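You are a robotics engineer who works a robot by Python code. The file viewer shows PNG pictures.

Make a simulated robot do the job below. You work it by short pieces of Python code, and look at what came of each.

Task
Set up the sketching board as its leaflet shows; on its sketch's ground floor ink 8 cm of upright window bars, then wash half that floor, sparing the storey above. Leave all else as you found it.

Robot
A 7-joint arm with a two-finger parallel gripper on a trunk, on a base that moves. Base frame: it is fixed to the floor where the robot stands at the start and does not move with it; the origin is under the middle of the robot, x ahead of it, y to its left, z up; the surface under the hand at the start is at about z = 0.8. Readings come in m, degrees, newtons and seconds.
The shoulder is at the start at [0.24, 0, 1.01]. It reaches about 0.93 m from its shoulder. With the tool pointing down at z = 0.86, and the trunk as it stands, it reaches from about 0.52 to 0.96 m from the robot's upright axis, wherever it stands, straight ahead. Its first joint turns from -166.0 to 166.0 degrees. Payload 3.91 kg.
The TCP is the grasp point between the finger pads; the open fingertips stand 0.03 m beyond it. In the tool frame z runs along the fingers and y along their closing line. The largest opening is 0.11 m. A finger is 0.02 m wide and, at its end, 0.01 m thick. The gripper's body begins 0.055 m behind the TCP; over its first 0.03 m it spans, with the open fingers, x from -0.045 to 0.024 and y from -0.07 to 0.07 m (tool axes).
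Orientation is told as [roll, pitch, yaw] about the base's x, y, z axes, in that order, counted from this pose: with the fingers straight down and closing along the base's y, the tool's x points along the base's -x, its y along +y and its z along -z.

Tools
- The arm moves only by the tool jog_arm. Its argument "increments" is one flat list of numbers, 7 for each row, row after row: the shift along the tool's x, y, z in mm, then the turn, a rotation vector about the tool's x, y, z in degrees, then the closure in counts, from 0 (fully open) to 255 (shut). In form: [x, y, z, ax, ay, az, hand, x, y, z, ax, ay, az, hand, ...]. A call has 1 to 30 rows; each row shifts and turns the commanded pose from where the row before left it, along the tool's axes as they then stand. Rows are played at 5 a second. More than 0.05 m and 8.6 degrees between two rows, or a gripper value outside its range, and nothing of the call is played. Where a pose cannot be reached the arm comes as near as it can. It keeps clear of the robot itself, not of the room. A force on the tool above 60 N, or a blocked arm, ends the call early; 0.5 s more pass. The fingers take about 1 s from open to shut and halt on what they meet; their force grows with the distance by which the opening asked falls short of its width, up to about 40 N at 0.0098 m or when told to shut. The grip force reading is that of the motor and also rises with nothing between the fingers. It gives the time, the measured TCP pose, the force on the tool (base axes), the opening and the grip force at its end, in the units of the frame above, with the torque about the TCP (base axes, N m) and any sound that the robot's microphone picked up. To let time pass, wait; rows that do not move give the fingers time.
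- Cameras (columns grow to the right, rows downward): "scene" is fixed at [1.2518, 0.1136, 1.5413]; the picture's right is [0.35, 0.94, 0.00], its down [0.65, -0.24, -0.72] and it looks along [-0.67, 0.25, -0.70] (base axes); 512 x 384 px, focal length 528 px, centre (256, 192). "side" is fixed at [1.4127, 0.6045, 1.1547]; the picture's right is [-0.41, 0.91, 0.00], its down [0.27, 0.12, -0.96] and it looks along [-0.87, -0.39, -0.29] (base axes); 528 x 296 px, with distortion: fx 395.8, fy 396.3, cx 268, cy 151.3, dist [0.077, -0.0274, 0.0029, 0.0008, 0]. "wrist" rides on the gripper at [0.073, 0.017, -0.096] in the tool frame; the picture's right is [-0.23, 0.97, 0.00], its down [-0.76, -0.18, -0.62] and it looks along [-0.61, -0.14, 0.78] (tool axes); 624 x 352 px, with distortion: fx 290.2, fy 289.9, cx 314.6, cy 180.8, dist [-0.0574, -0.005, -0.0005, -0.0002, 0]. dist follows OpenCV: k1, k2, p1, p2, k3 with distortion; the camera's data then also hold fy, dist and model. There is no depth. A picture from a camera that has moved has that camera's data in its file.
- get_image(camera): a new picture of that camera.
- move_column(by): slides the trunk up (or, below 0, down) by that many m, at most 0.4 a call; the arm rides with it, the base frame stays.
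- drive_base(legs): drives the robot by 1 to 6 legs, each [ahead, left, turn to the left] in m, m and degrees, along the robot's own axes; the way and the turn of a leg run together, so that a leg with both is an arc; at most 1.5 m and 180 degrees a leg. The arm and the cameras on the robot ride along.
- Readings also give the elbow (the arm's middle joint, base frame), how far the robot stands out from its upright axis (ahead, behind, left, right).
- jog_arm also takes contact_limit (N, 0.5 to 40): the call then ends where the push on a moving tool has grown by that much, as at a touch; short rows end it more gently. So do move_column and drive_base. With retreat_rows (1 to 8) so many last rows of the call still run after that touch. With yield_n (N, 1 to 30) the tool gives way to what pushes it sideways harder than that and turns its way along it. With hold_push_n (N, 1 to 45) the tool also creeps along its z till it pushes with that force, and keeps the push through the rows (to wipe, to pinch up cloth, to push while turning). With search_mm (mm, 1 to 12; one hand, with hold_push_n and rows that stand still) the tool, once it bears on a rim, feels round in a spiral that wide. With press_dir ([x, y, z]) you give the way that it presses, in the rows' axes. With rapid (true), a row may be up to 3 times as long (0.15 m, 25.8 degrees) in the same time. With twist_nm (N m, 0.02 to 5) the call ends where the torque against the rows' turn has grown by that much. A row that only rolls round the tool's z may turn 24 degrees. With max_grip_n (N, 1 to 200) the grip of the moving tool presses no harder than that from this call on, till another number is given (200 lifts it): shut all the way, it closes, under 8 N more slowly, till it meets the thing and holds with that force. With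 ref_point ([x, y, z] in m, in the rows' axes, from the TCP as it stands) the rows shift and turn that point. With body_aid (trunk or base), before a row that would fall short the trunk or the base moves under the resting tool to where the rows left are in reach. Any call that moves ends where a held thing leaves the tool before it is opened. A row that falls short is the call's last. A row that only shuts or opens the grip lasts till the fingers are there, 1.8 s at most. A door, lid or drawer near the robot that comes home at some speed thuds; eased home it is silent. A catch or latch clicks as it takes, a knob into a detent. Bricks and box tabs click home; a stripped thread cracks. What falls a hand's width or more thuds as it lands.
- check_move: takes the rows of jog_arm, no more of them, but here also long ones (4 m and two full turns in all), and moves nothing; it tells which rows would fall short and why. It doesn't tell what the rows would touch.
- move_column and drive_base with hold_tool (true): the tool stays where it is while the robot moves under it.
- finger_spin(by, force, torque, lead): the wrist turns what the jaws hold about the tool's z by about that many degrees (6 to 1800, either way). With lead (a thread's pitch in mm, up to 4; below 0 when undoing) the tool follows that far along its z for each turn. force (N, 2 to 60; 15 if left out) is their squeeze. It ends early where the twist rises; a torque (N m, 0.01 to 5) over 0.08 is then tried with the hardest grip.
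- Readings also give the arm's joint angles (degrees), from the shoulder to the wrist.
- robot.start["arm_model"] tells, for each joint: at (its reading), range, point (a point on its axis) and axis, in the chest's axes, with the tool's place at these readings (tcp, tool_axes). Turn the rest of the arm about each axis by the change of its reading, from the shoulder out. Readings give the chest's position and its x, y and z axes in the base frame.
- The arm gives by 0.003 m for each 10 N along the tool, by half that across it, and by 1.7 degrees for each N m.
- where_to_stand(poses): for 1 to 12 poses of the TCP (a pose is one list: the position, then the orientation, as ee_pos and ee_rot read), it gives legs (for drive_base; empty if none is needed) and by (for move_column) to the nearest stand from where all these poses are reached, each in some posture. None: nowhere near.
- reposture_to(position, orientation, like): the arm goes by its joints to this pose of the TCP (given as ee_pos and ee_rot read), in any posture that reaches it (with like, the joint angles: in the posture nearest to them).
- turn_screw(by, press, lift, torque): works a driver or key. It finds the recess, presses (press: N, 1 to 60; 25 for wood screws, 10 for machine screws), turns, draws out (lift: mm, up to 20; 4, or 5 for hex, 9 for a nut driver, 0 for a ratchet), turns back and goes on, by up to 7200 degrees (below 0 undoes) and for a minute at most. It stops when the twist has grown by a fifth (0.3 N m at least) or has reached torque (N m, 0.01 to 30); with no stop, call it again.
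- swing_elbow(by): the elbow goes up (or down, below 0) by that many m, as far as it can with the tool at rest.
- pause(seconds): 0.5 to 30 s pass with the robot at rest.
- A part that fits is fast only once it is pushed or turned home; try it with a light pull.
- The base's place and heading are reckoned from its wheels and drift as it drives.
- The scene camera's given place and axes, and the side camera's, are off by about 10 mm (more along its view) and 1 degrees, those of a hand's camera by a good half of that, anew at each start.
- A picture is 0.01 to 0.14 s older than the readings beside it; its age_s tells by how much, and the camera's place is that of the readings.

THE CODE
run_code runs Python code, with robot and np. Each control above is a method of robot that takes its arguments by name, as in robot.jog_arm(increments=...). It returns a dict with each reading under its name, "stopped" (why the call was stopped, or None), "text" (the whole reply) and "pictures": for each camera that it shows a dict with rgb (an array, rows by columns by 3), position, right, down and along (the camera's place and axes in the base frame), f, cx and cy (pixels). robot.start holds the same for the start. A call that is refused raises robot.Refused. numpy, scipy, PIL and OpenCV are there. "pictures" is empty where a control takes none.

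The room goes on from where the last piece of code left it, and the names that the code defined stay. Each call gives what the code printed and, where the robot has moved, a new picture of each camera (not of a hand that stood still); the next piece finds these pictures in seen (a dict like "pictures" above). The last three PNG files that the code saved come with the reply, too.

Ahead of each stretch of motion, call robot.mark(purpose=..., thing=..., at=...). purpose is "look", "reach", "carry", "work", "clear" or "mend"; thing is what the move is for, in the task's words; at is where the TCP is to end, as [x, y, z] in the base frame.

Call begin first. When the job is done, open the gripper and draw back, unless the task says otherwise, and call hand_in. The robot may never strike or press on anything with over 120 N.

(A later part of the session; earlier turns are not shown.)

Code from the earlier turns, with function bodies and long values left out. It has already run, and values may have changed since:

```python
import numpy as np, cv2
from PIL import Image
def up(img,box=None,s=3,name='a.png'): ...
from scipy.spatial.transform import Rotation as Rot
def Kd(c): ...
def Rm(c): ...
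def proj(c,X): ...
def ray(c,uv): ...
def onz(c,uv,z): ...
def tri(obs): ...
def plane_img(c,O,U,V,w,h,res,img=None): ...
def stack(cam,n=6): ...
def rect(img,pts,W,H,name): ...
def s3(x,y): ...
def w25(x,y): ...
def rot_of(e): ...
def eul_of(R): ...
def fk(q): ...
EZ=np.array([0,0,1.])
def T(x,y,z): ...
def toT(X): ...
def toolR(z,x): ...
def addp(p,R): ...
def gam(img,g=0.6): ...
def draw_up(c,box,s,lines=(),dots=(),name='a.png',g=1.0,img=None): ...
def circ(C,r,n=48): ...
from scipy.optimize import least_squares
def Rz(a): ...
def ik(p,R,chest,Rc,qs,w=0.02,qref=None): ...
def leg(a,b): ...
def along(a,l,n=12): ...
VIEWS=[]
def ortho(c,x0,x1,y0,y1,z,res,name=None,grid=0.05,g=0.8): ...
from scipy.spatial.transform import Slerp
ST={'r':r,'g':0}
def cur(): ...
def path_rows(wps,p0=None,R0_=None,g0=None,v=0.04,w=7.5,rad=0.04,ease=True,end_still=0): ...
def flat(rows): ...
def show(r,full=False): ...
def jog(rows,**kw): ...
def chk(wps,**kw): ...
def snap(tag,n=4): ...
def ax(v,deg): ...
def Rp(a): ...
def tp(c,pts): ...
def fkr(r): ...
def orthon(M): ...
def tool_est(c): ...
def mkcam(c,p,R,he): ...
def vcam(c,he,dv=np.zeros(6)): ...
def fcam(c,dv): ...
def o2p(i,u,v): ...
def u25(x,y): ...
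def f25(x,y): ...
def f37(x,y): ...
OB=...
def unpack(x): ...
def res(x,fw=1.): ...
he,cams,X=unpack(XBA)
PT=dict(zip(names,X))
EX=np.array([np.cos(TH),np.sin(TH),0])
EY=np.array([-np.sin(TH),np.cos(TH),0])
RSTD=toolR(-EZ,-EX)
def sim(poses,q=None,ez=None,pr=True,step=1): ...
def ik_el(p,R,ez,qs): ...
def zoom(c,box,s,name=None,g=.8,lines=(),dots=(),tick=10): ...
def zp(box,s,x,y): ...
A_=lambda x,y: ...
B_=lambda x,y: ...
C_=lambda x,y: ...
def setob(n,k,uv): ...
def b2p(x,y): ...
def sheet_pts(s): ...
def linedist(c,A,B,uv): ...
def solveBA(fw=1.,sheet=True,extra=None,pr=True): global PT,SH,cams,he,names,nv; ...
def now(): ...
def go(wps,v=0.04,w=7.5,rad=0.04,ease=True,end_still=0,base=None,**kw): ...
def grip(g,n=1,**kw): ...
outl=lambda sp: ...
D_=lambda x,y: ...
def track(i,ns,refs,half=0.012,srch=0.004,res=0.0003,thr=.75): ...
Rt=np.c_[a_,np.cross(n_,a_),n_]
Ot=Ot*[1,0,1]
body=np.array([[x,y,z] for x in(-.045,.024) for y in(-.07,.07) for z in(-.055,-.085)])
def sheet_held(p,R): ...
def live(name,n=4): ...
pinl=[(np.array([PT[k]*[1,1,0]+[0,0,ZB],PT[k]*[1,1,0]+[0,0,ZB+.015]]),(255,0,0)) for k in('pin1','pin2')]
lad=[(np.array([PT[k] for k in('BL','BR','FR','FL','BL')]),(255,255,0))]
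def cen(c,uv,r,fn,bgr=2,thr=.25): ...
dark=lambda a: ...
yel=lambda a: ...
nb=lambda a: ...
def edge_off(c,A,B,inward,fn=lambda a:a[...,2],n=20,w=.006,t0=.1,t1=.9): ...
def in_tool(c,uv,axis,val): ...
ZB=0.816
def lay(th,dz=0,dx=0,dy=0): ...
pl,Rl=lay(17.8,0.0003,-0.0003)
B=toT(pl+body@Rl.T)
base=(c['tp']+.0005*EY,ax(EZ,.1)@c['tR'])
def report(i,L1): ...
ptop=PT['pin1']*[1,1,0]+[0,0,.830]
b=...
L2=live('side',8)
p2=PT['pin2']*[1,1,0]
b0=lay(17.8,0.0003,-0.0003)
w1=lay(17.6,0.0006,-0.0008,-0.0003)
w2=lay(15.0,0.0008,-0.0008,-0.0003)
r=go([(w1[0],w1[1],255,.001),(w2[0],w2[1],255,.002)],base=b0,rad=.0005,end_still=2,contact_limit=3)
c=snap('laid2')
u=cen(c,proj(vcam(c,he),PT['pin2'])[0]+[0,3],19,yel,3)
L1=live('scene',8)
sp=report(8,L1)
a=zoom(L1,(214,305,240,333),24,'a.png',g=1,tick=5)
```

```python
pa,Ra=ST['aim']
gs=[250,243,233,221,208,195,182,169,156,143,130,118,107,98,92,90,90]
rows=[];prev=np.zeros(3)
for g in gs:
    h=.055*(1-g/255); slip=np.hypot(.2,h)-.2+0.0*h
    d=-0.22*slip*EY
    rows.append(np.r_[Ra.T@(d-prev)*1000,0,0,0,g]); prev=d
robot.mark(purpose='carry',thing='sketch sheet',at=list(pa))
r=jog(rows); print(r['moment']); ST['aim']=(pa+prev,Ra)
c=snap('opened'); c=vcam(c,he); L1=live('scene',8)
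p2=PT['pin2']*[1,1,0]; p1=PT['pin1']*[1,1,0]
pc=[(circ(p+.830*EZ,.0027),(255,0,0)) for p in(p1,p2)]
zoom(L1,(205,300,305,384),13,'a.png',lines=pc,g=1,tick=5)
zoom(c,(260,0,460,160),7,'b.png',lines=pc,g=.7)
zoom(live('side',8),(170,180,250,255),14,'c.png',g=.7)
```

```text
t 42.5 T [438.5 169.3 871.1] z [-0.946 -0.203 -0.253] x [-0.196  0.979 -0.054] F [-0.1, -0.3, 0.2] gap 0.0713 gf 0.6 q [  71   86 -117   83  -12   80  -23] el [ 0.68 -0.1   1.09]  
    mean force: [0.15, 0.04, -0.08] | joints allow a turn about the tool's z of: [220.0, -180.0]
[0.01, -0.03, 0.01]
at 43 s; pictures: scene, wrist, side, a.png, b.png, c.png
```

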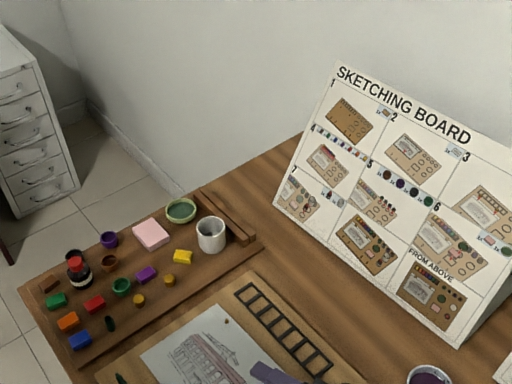

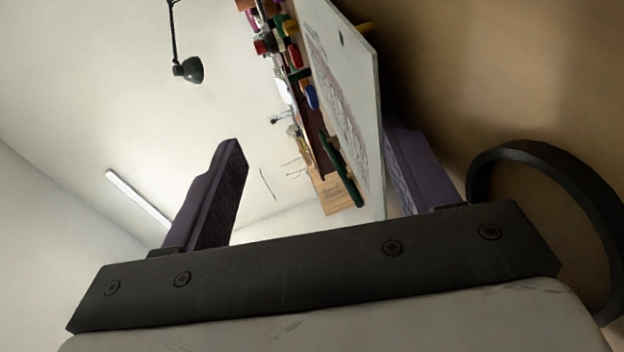

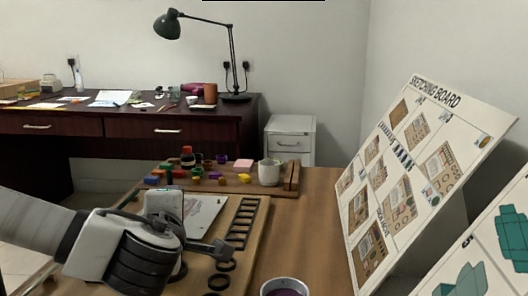

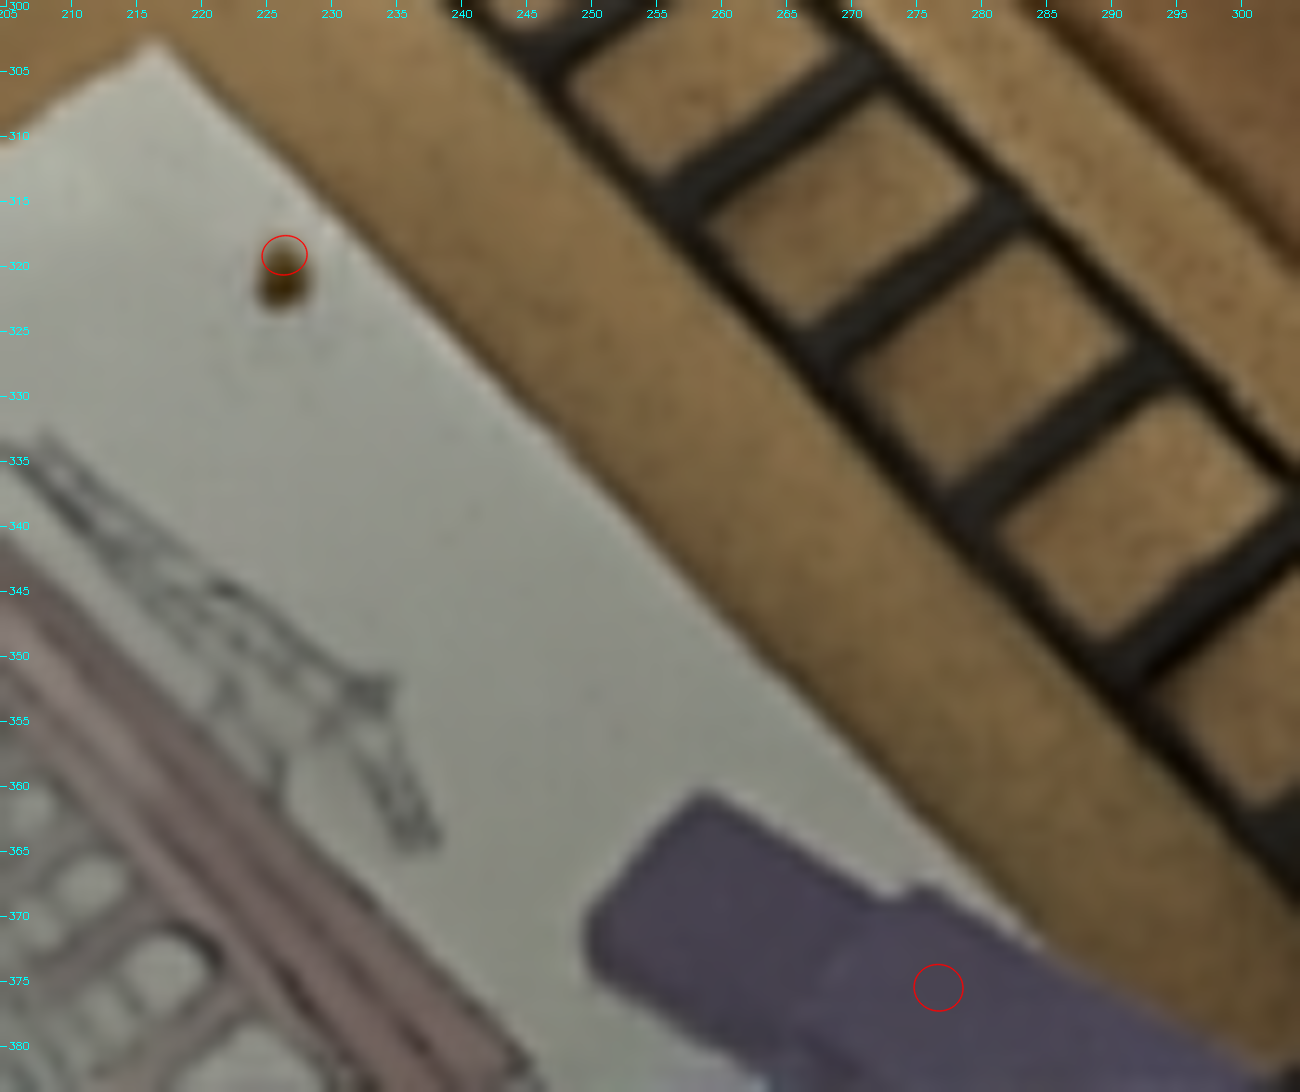

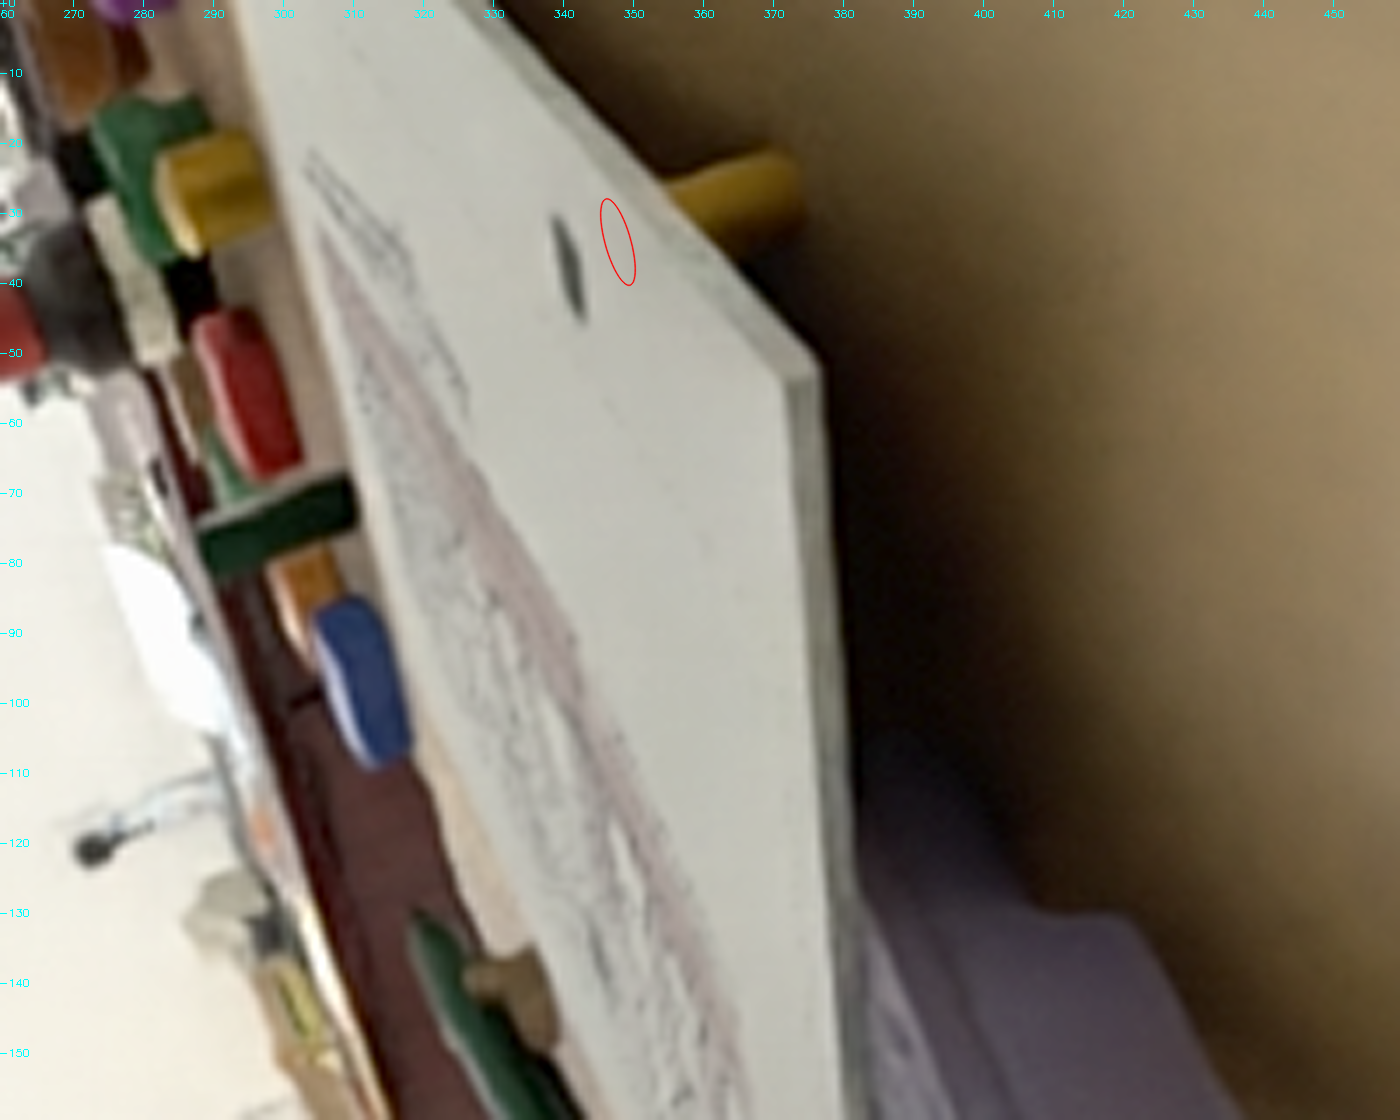

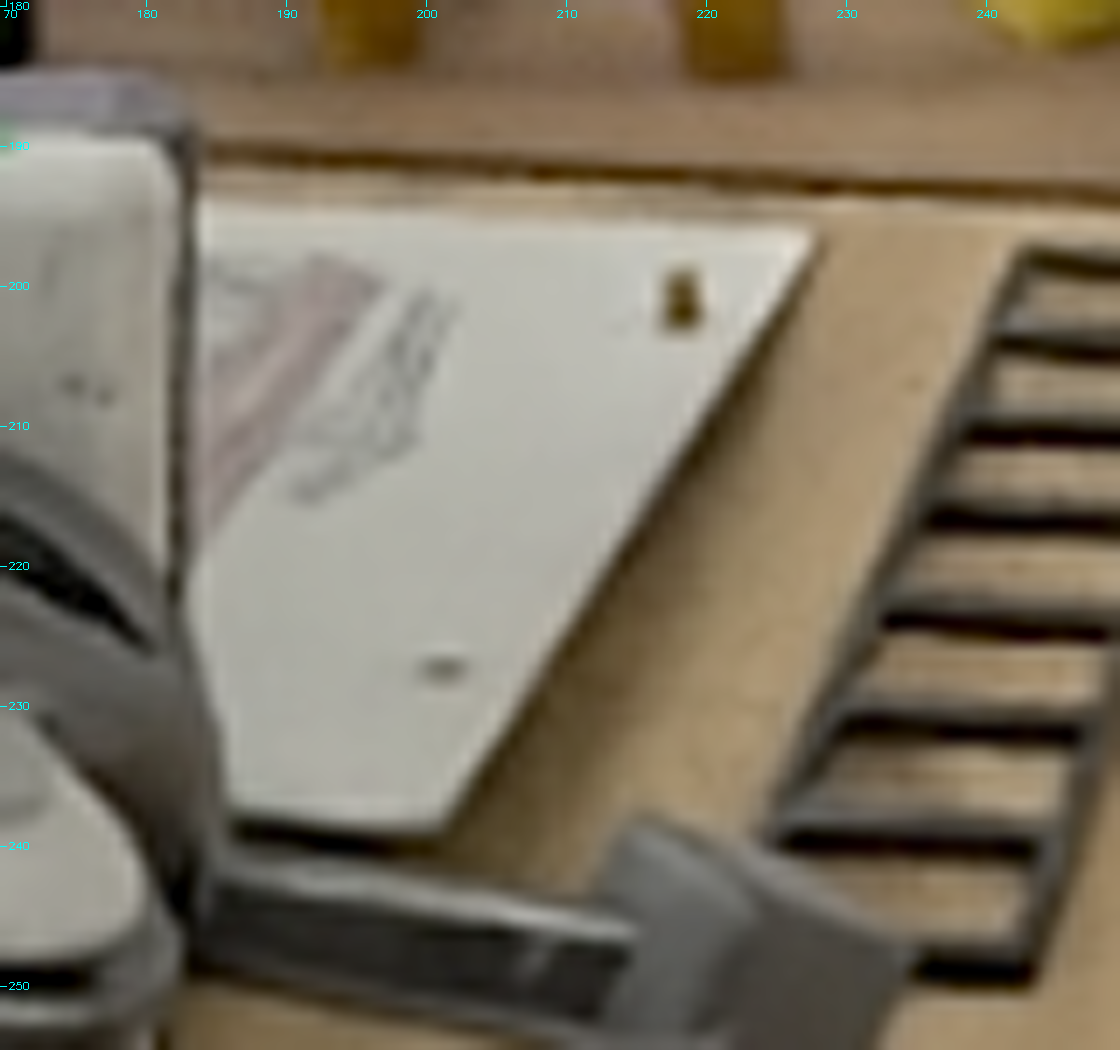

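```python
pa,Ra=ST['aim']; dirn=EX*.993-EY*.12
rows=[]
for s_,g in [(0,82),(0,81),(0,81),(1,81),(1.5,81),(2,81),(2.5,81),(3,81),(3.5,81),(4,81),(4,81),(4,81),(4,81),(3,81)]:
    rows.append(np.r_[Ra.T@dirn*s_,0,0,0,g])
robot.mark(purpose='clear',thing='sketch sheet',at=list(pa+dirn*.0325))
r=jog(rows); print(r['moment']); ST['aim']=(pa+dirn*.0325,Ra)
c=snap('out'); c=vcam(c,he); L1=live('scene',4)
zoom(L1,(130,280,330,384),7,'a.png',g=1,tick=10)
zoom(c,(260,0,460,160),7,'b.png',lines=pc,g=.7)
zoom(live('side',4),(150,180,260,265),12,'c.png',g=.7)
```

```text
t 45.9 T [466.3 164.6 873.5] z [-0.947 -0.208 -0.245] x [-0.203  0.978 -0.045] F [-8.3, -1.5, 8.8] gap 0.0729 gf 0.1 q [  72   86 -117   80  -12   85  -24] el [ 0.69 -0.11  1.09]  
    joints allow a turn about the tool's z of: [220.0, -180.0]
[0.07, 0.29, 0.13]
at 46 s; pictures: scene, wrist, side, a.png, b.png, c.png
```

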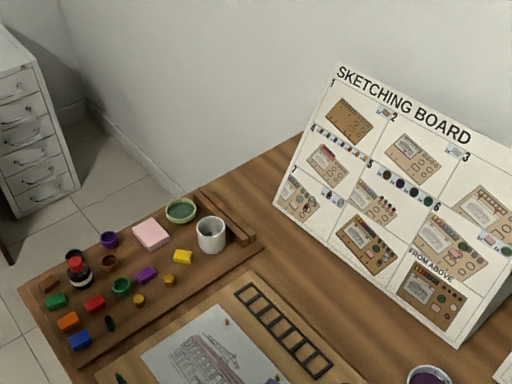

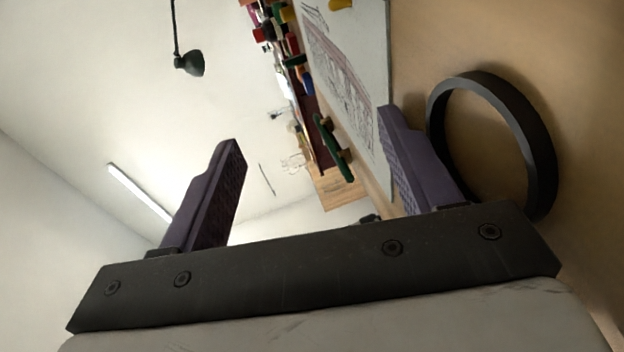

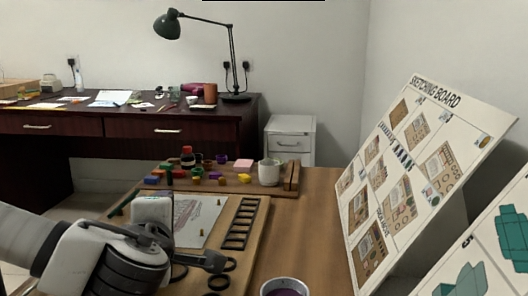

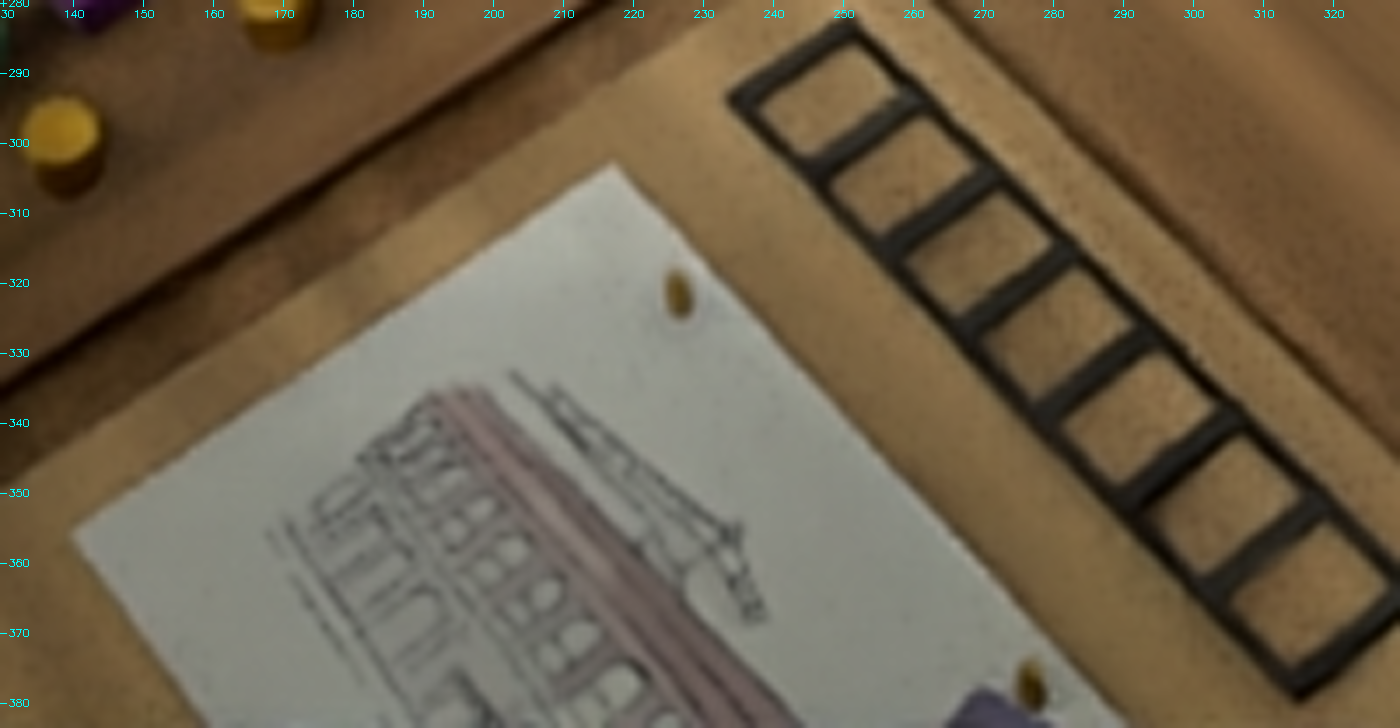

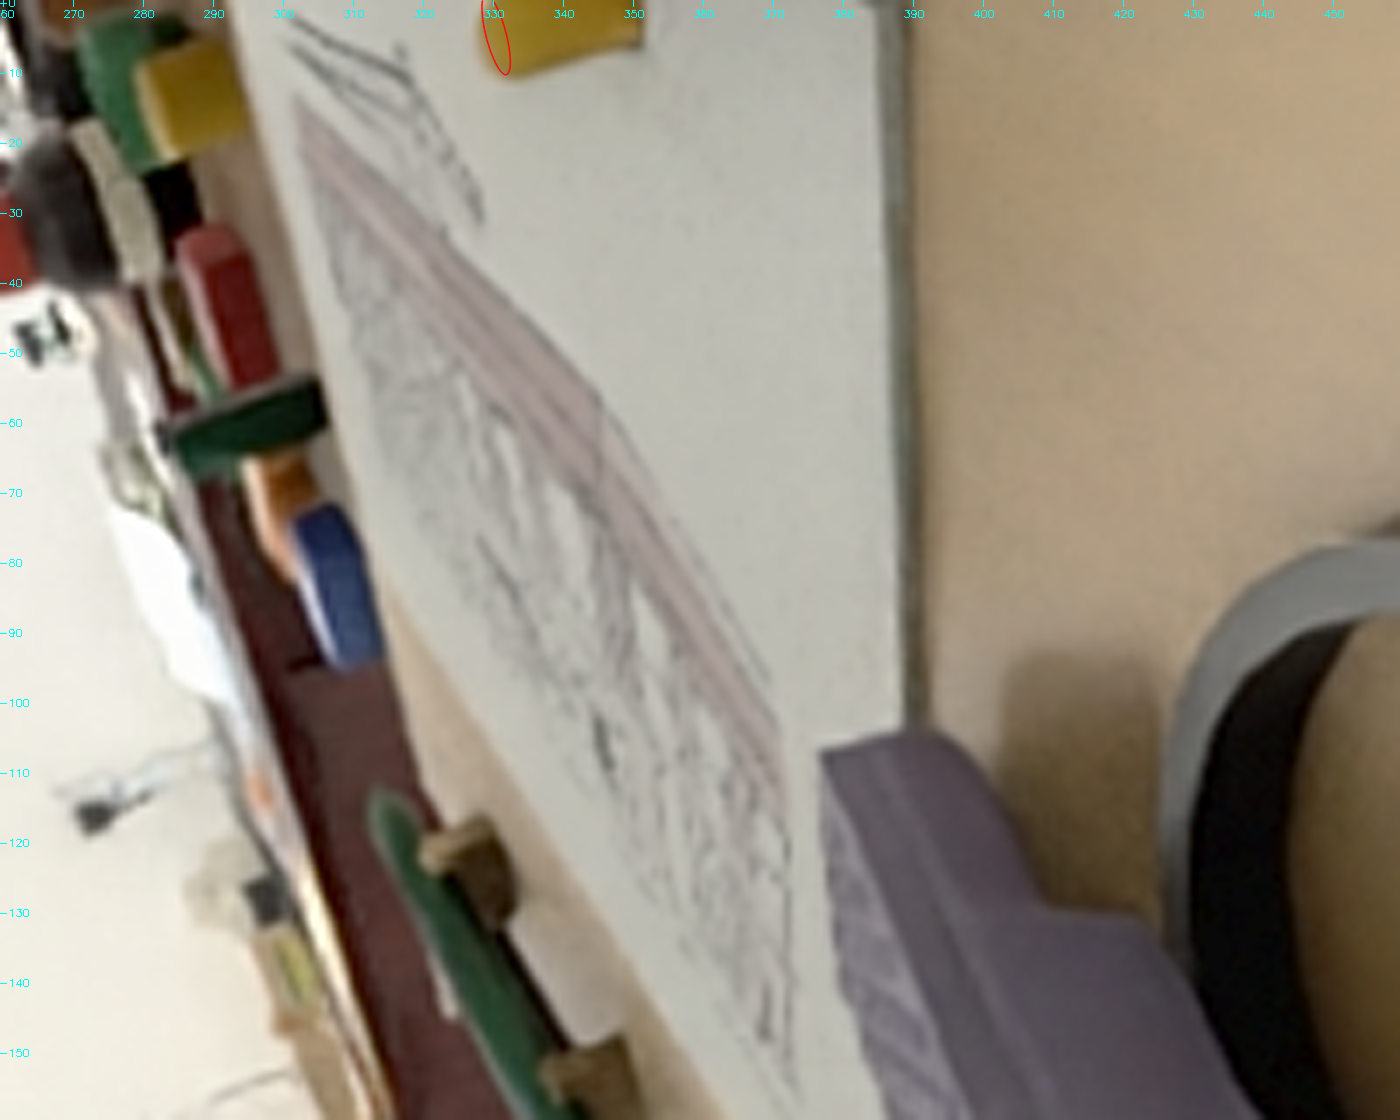

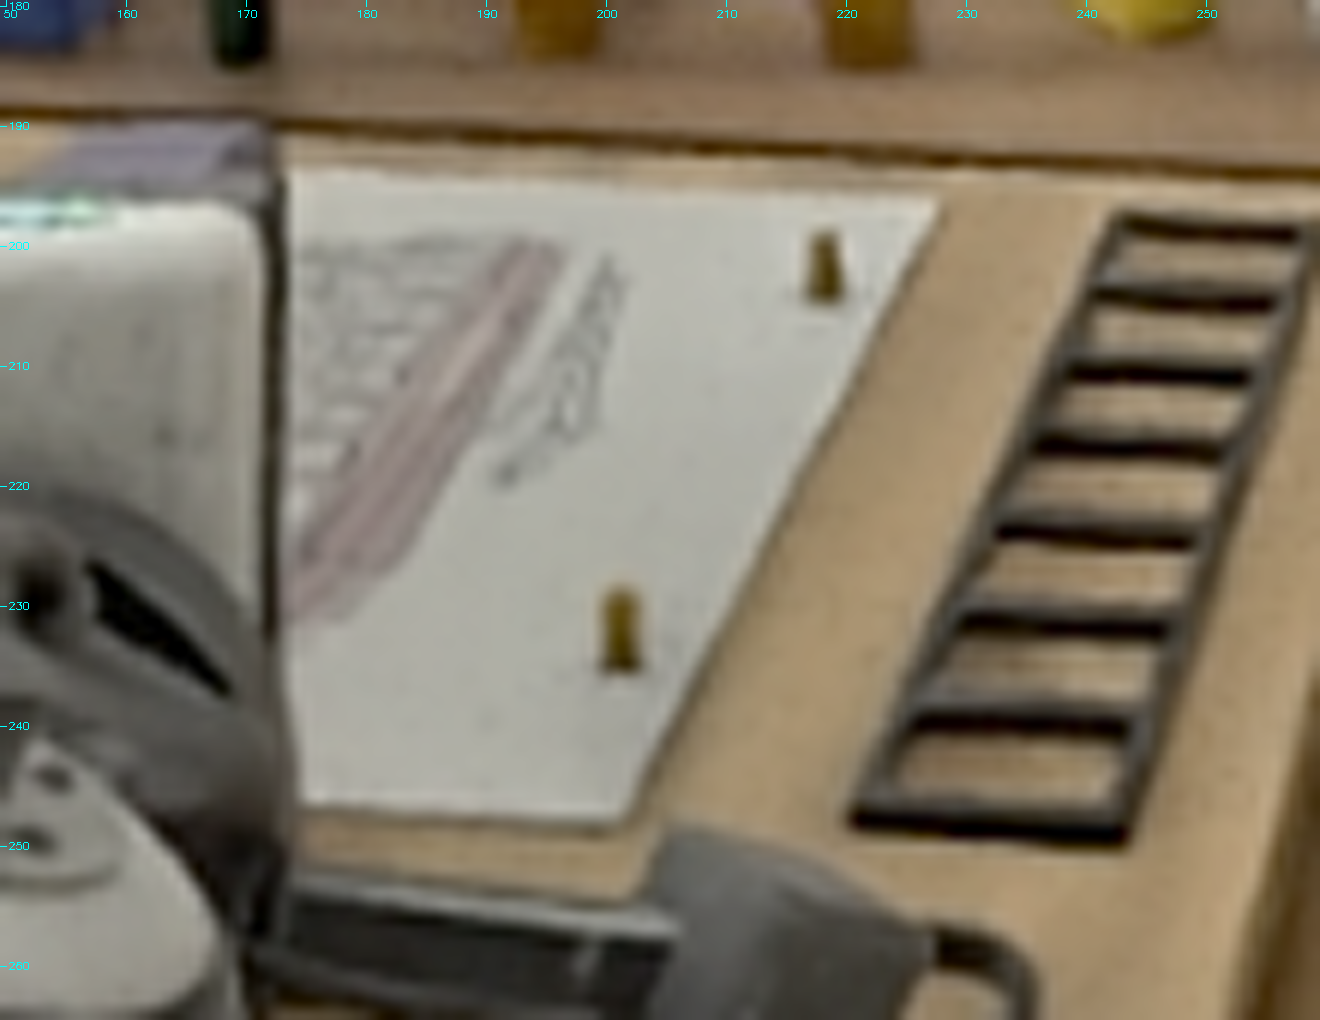

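```python
def cnt(gap): return int(round(255*(1-gap/.1102)))
pa,Ra=ST['aim']
robot.mark(purpose='reach',thing='brass cap',at=list(T(.150,.181,.8425)))
h=T(.150,.181,.885)
Rm_=Slerp([0,1],Rot.from_matrix([Ra,RSTD]))
W=[(pa+.03*EZ-.004*EX,Ra,95,.02),(T(.34,.175,.95),Rm_(.45).as_matrix(),140),(h+.03*EZ+.02*EX,RSTD,cnt(.03)),(h,RSTD,cnt(.03),.02)]
rows,ps=path_rows(W,pa,Ra,rad=.02); print(len(rows)); sim(ps,step=5)
r=jog(rows); ST['aim']=ps[-1]; c=snap('cap1'); 
up(gam(c['rgb'],.9),None,2.5,'a.png')
```

```text
19
0 [  73   87 -117   80  -12   85  -23] 0.0 el [ 0.69 -0.11  1.1 ] wr [0.66 0.21 0.93]
5 [  65   98 -111   92  -23   78  -28] 0.0 el [ 0.66 -0.07  1.17] wr [0.54 0.25 1.04]
10 [  51  109 -109  102  -41   68  -29] 0.0 el [ 0.6  -0.01  1.24] wr [0.37 0.24 1.12]
15 [  29  118 -115  107  -63   60  -21] 0.0 el [0.48 0.04 1.29] wr [0.19 0.19 1.12]
18 [  22  116 -119  105  -69   58  -17] 0.0 el [0.44 0.06 1.27] wr [0.15 0.18 1.09]
t 50.4 T [150.5 179.6 885. ] z [-0.    -0.003 -1.   ] x [-1.     0.007  0.   ] F [0.3, 0.7, 0.4] gap 0.0296 gf 0.0 q [  26  108 -110  105  -76   66  -14] el [0.46 0.07 1.23]  
    joints allow a turn about the tool's z of: [190.0, -160.0]
at 50 s; pictures: scene, wrist, side, a.png
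```

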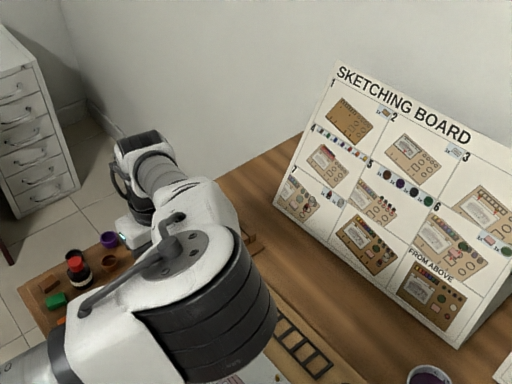

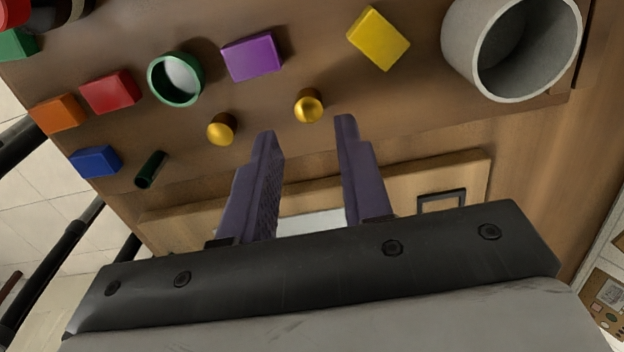

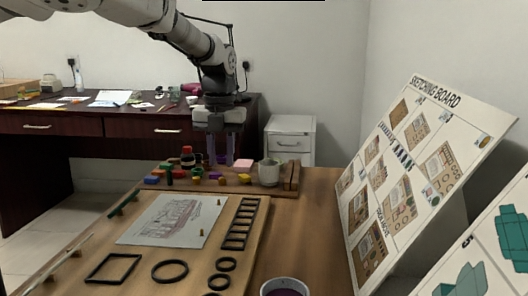

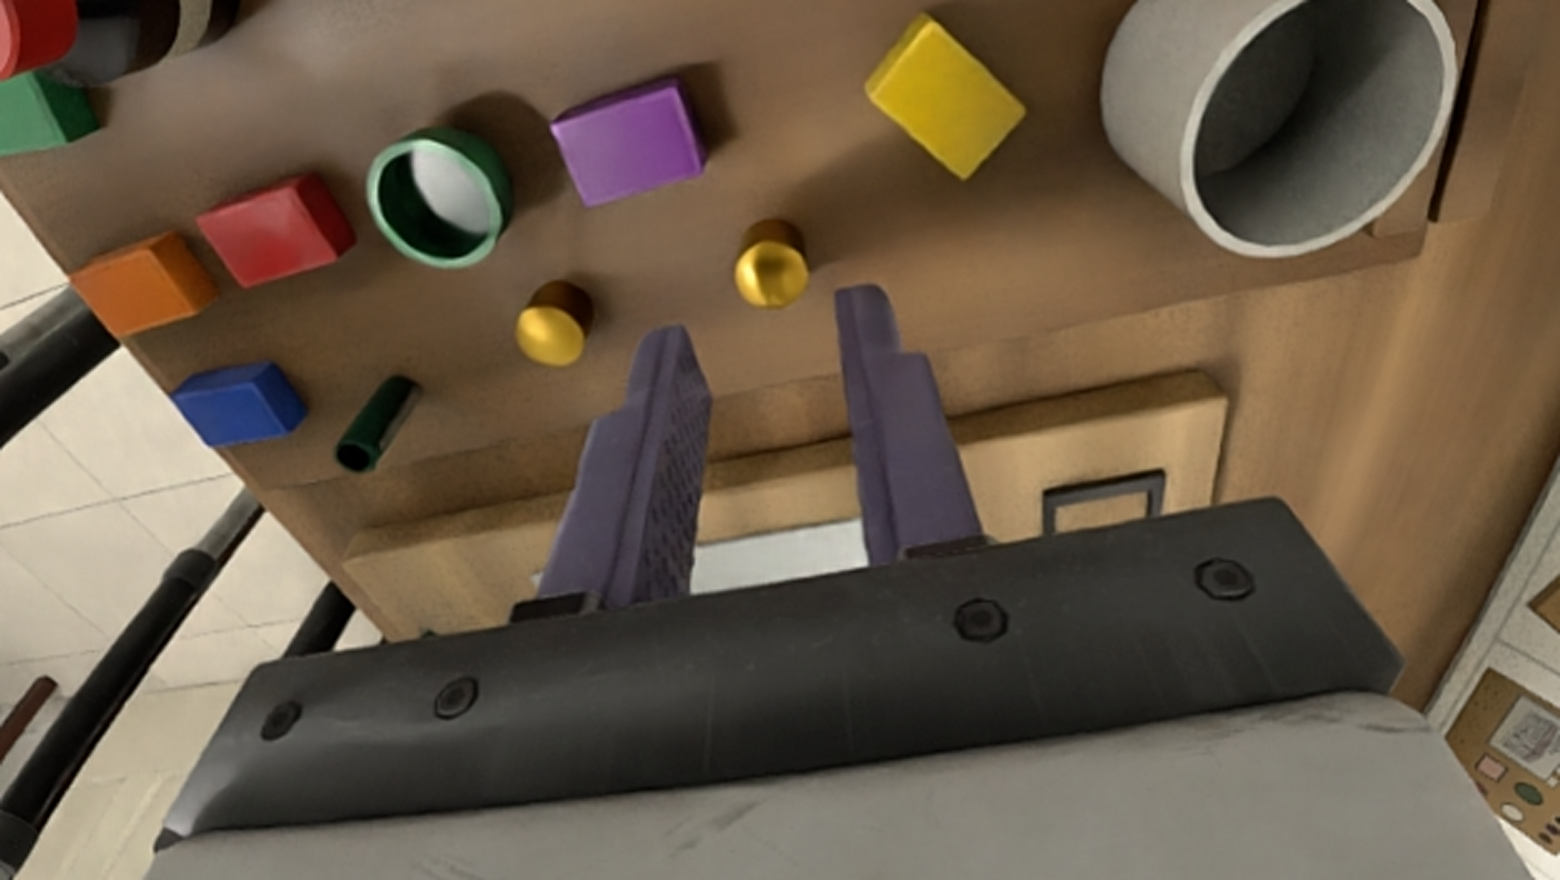

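```python
from scipy.spatial import ConvexHull
ZT=0.807
def mpts(o):
    if o['k']=='cyl':
        a=np.linspace(0,2*np.pi,40,endpoint=False); u=np.c_[np.cos(a),np.sin(a)]
        L=np.r_[np.c_[u*o['r'],np.full(40,o['h'])],np.c_[u*o.get('r0',o['r']),np.zeros(40)]]
    else:
        L=np.array([[sx*o['w']/2,sy*o['l']/2,z] for z in(o['h'],0) for sx,sy in((-1,-1),(1,-1),(1,1),(-1,1))])
        L=L@Rz(o['yaw']).T
    return T(o['x'],o['y'],o['z'])+L@np.array([EX,EY,EZ])
def occl(c):
    m=np.zeros(c['rgb'].shape[:2],np.uint8)
    if 'tp' not in c: return m
    cv2.fillPoly(m,[np.array([[60,351],[64,325],[88,275],[100,258],[512,194],[560,210],[566,270],[623,335],[623,351]])],1)
    for s in(-1,1):
        g=c['gap']/2
        for y1,z0,z1 in((.0105,.0305,0),(.0155,.002,-.05)):
            B=np.array([[x,s*y,z] for x in(-.0105,.0105) for y in(g-.0005,g+y1) for z in(z0,z1)])
            uv=proj(c,c['tp']+B@c['tR'].T); cv2.fillConvexPoly(m,cv2.convexHull(np.round(uv).astype(np.int32)),1)
    return cv2.dilate(m,np.ones((3,3),np.uint8))
def feat(c):
    if '_f' not in c or c.get('_fid')!=id(c['rgb']):
        L=cv2.cvtColor(c['rgb'].astype(np.float32)/255,cv2.COLOR_RGB2Lab); c['_f']=L*np.float32([.6,1,1]); c['_fid']=id(c['rgb'])
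    return c['_f']
def edges(c,o,sr=3.,m=None,step=2.):
    X=mpts(o); uv=proj(c,X)
    if uv.min()<-500: return []
    hv=ConvexHull(uv).vertices; F=feat(c); m=occl(c) if m is None else m; out=[]; s=np.arange(-sr,sr+.01,.25); acc=0
    H,W_=m.shape
    for i,j in zip(hv,np.roll(hv,-1)):
        d=uv[j]-uv[i]; L=np.linalg.norm(d)
        if L<1e-6: continue
        n=np.array([d[1],-d[0]])/L; t=acc
        while t<L:
            f=t/L; t+=step
            if o['k']=='box' and (f*L<1.2 or (1-f)*L<1.2): continue
            p=uv[i]+d*f; q=(p+s[:,None]*n).astype(np.float32)
            if q.min()<1 or q[:,0].max()>W_-2 or q[:,1].max()>H-2 or m[int(round(p[1])),int(round(p[0]))]: continue
            pr_=cv2.remap(F,q[None,:,0],q[None,:,1],cv2.INTER_CUBIC)[0]
            g=np.linalg.norm(pr_[3:]-pr_[:-3],axis=1); k=g.argmax()
            if k==0 or k==len(g)-1 or g[k]<1.5: continue
            dd=.5*(g[k-1]-g[k+1])/(g[k-1]-2*g[k]+g[k+1]-1e-9)
            out.append((i,j,f,n,p+n*(s[k]+.375+.25*dd),min(1,g[k]/8)))
        acc=t-L
    return out
def eres(c,o,E):
    if not len(E): return np.zeros(0)
    uv=proj(c,mpts(o)); i,j,f,n,q,w_=[np.array(a) for a in zip(*E)]
    return (((uv[i]*(1-f[:,None])+uv[j]*f[:,None])-q)*n).sum(1)*w_
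def fit(o,cs,keys,srs=(4,2.5,2),pr=None):
    o=dict(o); sc_=np.array([1. if k=='yaw' else .001 for k in keys]); ms=[occl(c) for c in cs]
    for sr in srs:
        E=[edges(c,o,sr,m) for c,m in zip(cs,ms)]; x0=np.array([o[k] for k in keys])
        def f(x):
            oo=dict(o); oo.update(zip(keys,x0+x*sc_)); return np.concatenate([eres(c,oo,e) for c,e in zip(cs,E)]+[x*.03])
        s=least_squares(f,np.zeros(len(keys)),loss='cauchy',f_scale=.5,diff_step=None,x_scale=1.); o.update(zip(keys,x0+s.x*sc_))
    o['rms']=float(np.median(np.abs(s.fun))); o['n']=len(s.fun)
    if pr: print(pr,{k:(round(v*1000,1) if k not in('yaw','rms','n') else round(v,2)) for k,v in o.items() if k!='k'})
    return o
def wire(o,col=(0,255,255)):
    X=mpts(o); n=len(X)//2
    return [(np.r_[X[:n],X[:1]],col),(np.r_[X[n:],X[n:n+1]],(col[0]//2,col[1]//2,col[2]//2))]
for i in range(len(VIEWS)):
    if i not in cams: cams[i]=vcam(VIEWS[i],he)
ortho(cams[0],-0.03,0.22,-0.01,0.33,0.818,0.0003,'a.png',grid=.02)
cyl=lambda x,y,r,h,z=ZT:dict(k='cyl',x=x,y=y,z=z,r=r,h=h)
box=lambda x,y,yaw,w=.018,l=.028,h=.011,z=ZT:dict(k='box',x=x,y=y,z=z,w=w,l=l,h=h,yaw=yaw)
OBJ={}
for n in('cap1','cap2'):
    p=toT(PT[n]); OBJ[n]=fit(cyl(p[0],p[1],.0075,.015),[cams[i] for i in(0,3,4,5,11,'sc')],['x','y','z','r','h'],pr=n)
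    fit(OBJ[n],[cams[11]],['x','y'],pr='  v11')
zoom(cams[11],(180,70,370,170),8,'b.png',lines=wire(OBJ['cap1'])+wire(OBJ['cap2']))
```

```text
cap1 {'x': np.float64(149.8), 'y': np.float64(179.9), 'z': np.float64(806.9), 'r': np.float64(8.7), 'h': np.float64(15.4), 'rms': 0.23, 'n': 208}
  v11 {'x': np.float64(149.9), 'y': np.float64(179.7), 'z': np.float64(806.9), 'r': np.float64(8.7), 'h': np.float64(15.4), 'rms': 0.19, 'n': 51}
cap2 {'x': np.float64(152.5), 'y': np.float64(119.3), 'z': np.float64(806.8), 'r': np.float64(8.6), 'h': np.float64(15.4), 'rms': 0.24, 'n': 205}
  v11 {'x': np.float64(152.6), 'y': np.float64(118.9), 'z': np.float64(806.8), 'r': np.float64(8.6), 'h': np.float64(15.4), 'rms': 0.17, 'n': 51}
at 50 s; pictures: a.png, b.png
```

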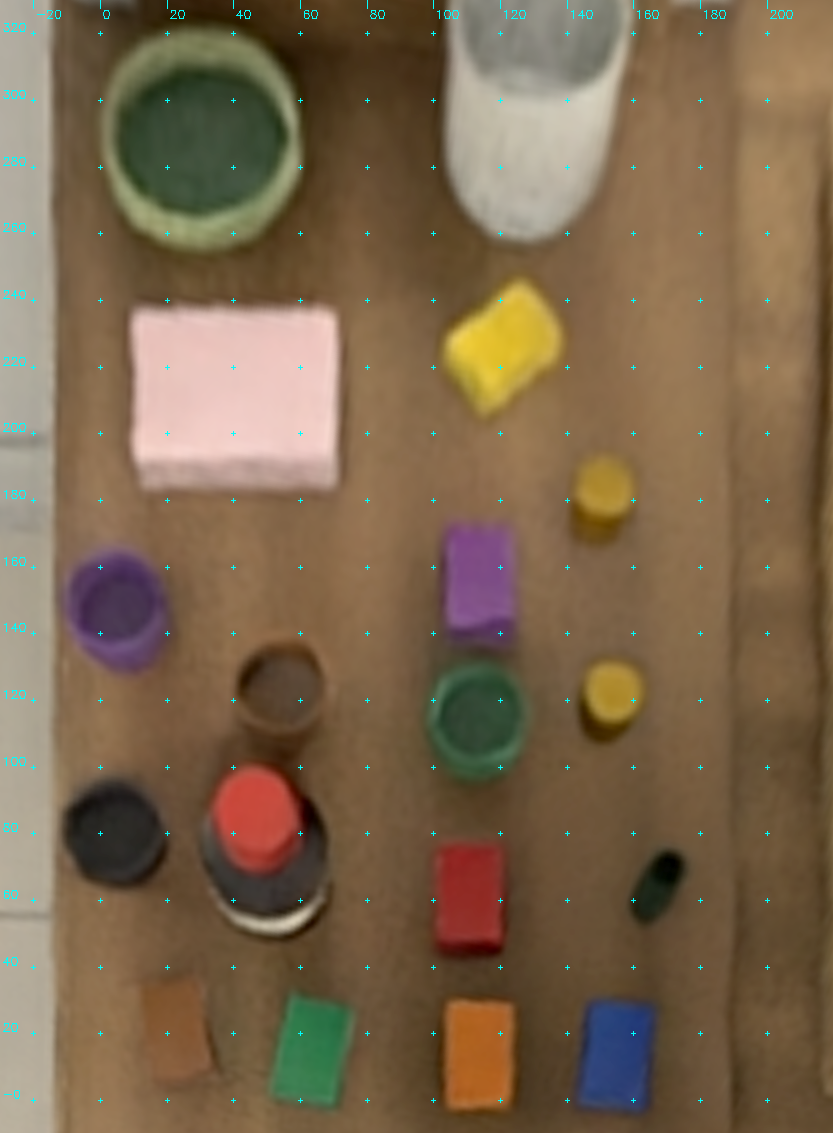

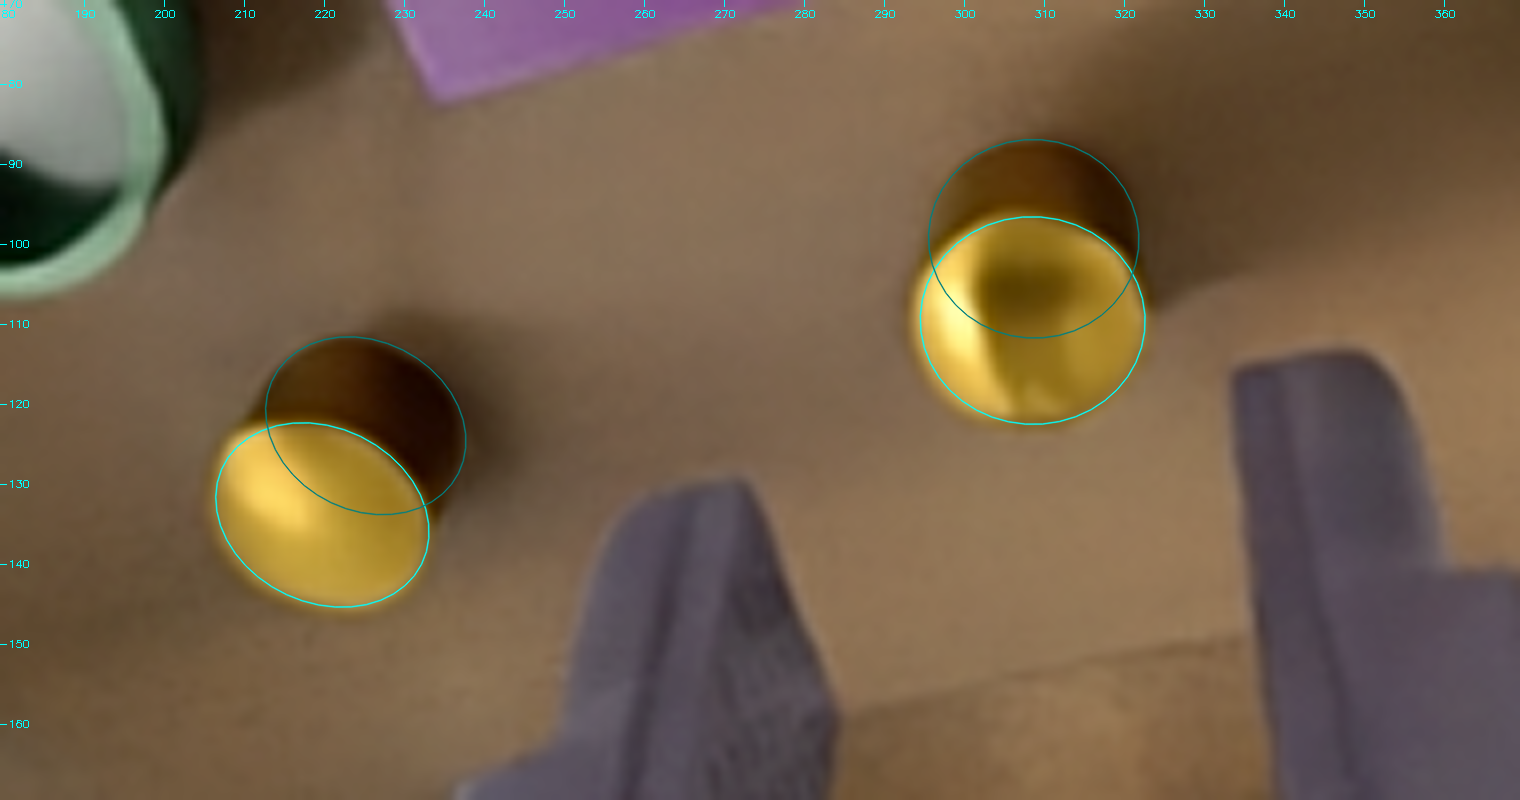

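```python
def pro(n,o): print(n,{k:(round(float(v)*1000,1) if k not in('yaw','rms','n') else round(float(v),2)) for k,v in o.items() if k!='k'})
init=dict(yellow=box(.1215,.228,-52),purple=box(.114,.158,0),red=box(.111,.062,0),orange=box(.114,.0145,-1),blue=box(.155,.0145,-6),green=box(.064,.016,-11),brown=box(.022,.020,9))
for n,o in init.items():
    o.update(w=.019,l=.029); cs=[cams[i] for i in((0,1,11,'sc') if n=='yellow' else (0,'sc') if n=='brown' else (0,4,5,'sc') if n=='green' else(0,4,5,11,'sc'))]
    o=fit(o,cs,['x','y','yaw']); OBJ[n]=fit(o,cs,['x','y','yaw']+([] if n=='brown' else ['w','l','h']),srs=(2,2)); pro(n,OBJ[n])
for n in('potG','potB','potP','potK'):
    p=toT(PT[n]); o=cyl(p[0],p[1],.014,.018); o['r0']=.0125
    OBJ[n]=fit(o,[cams[i] for i in((0,4,5,11,'sc') if n=='potG' else (0,4,5,'sc'))],['x','y','r','r0','h']); pro(n,OBJ[n])
o=cyl(.0303,.284,.029,.017); o['r0']=.026; OBJ['dish']=fit(o,[cams[i] for i in(0,1,'sc')],['x','y','r','r0','h']); pro('dish',OBJ['dish'])
o=cyl(.127,.287,.0255,.05); o['r0']=.023; OBJ['cup']=fit(o,[cams[i] for i in(0,1,11,'sc')],['x','y','r','r0','h']); pro('cup',OBJ['cup'])
OBJ['sponge']=fit(box(.040,.2105,1.5,.06,.045,.015),[cams[i] for i in(0,4,5,'sc')],['x','y','yaw','w','l','h']); pro('sponge',OBJ['sponge'])
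Ls=sum([wire(o) for o in OBJ.values()],[])
zoom(cams[0],(260,20,405,220),6,'a.png',lines=Ls); zoom(cams[5],(0,90,300,290),5,'b.png',lines=Ls); zoom(cams['sc'],(30,190,240,360),7,'c.png',lines=Ls)
```

```text
yellow {'x': 120.3, 'y': 227.9, 'z': 807.0, 'w': 18.5, 'l': 28.3, 'h': 13.6, 'yaw': -50.76, 'rms': 0.25, 'n': 137.0}
purple {'x': 113.4, 'y': 156.0, 'z': 807.0, 'w': 19.0, 'l': 29.1, 'h': 13.0, 'yaw': 1.82, 'rms': 0.22, 'n': 167.0}
red {'x': 110.5, 'y': 59.9, 'z': 807.0, 'w': 19.1, 'l': 28.5, 'h': 12.8, 'yaw': 0.1, 'rms': 0.24, 'n': 202.0}
orange {'x': 113.3, 'y': 13.1, 'z': 807.0, 'w': 19.5, 'l': 27.5, 'h': 12.4, 'yaw': 0.29, 'rms': 0.25, 'n': 191.0}
blue {'x': 154.7, 'y': 12.4, 'z': 807.0, 'w': 19.5, 'l': 29.2, 'h': 12.2, 'yaw': -4.87, 'rms': 0.26, 'n': 173.0}
green {'x': 63.6, 'y': 15.3, 'z': 807.0, 'w': 19.6, 'l': 28.5, 'h': 12.7, 'yaw': -11.29, 'rms': 0.16, 'n': 125.0}
brown {'x': 22.1, 'y': 20.4, 'z': 807.0, 'w': 19.0, 'l': 29.0, 'h': 11.0, 'yaw': 10.26, 'rms': 0.14, 'n': 48.0}
potG {'x': 113.0, 'y': 110.7, 'z': 807.0, 'r': 13.8, 'h': 19.4, 'r0': 11.0, 'rms': 0.37, 'n': 195.0}
potB {'x': 54.8, 'y': 120.5, 'z': 807.0, 'r': 12.1, 'h': 20.4, 'r0': 11.9, 'rms': 0.26, 'n': 124.0}
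potP {'x': 6.0, 'y': 144.4, 'z': 807.0, 'r': 15.6, 'h': 18.6, 'r0': 11.1, 'rms': 0.25, 'n': 138.0}
potK {'x': 4.8, 'y': 77.1, 'z': 807.0, 'r': 15.1, 'h': 18.0, 'r0': 11.0, 'rms': 0.25, 'n': 134.0}
dish {'x': 31.4, 'y': 285.3, 'z': 807.0, 'r': 27.9, 'h': 20.1, 'r0': 21.7, 'rms': 0.29, 'n': 154.0}
cup {'x': 127.6, 'y': 286.3, 'z': 807.0, 'r': 25.1, 'h': 50.2, 'r0': 21.6, 'rms': 0.27, 'n': 306.0}
sponge {'x': 40.5, 'y': 210.4, 'z': 807.0, 'w': 58.6, 'l': 42.8, 'h': 16.6, 'yaw': 0.06, 'rms': 0.19, 'n': 247.0}
at 50 s; pictures: a.png, b.png, c.png
```

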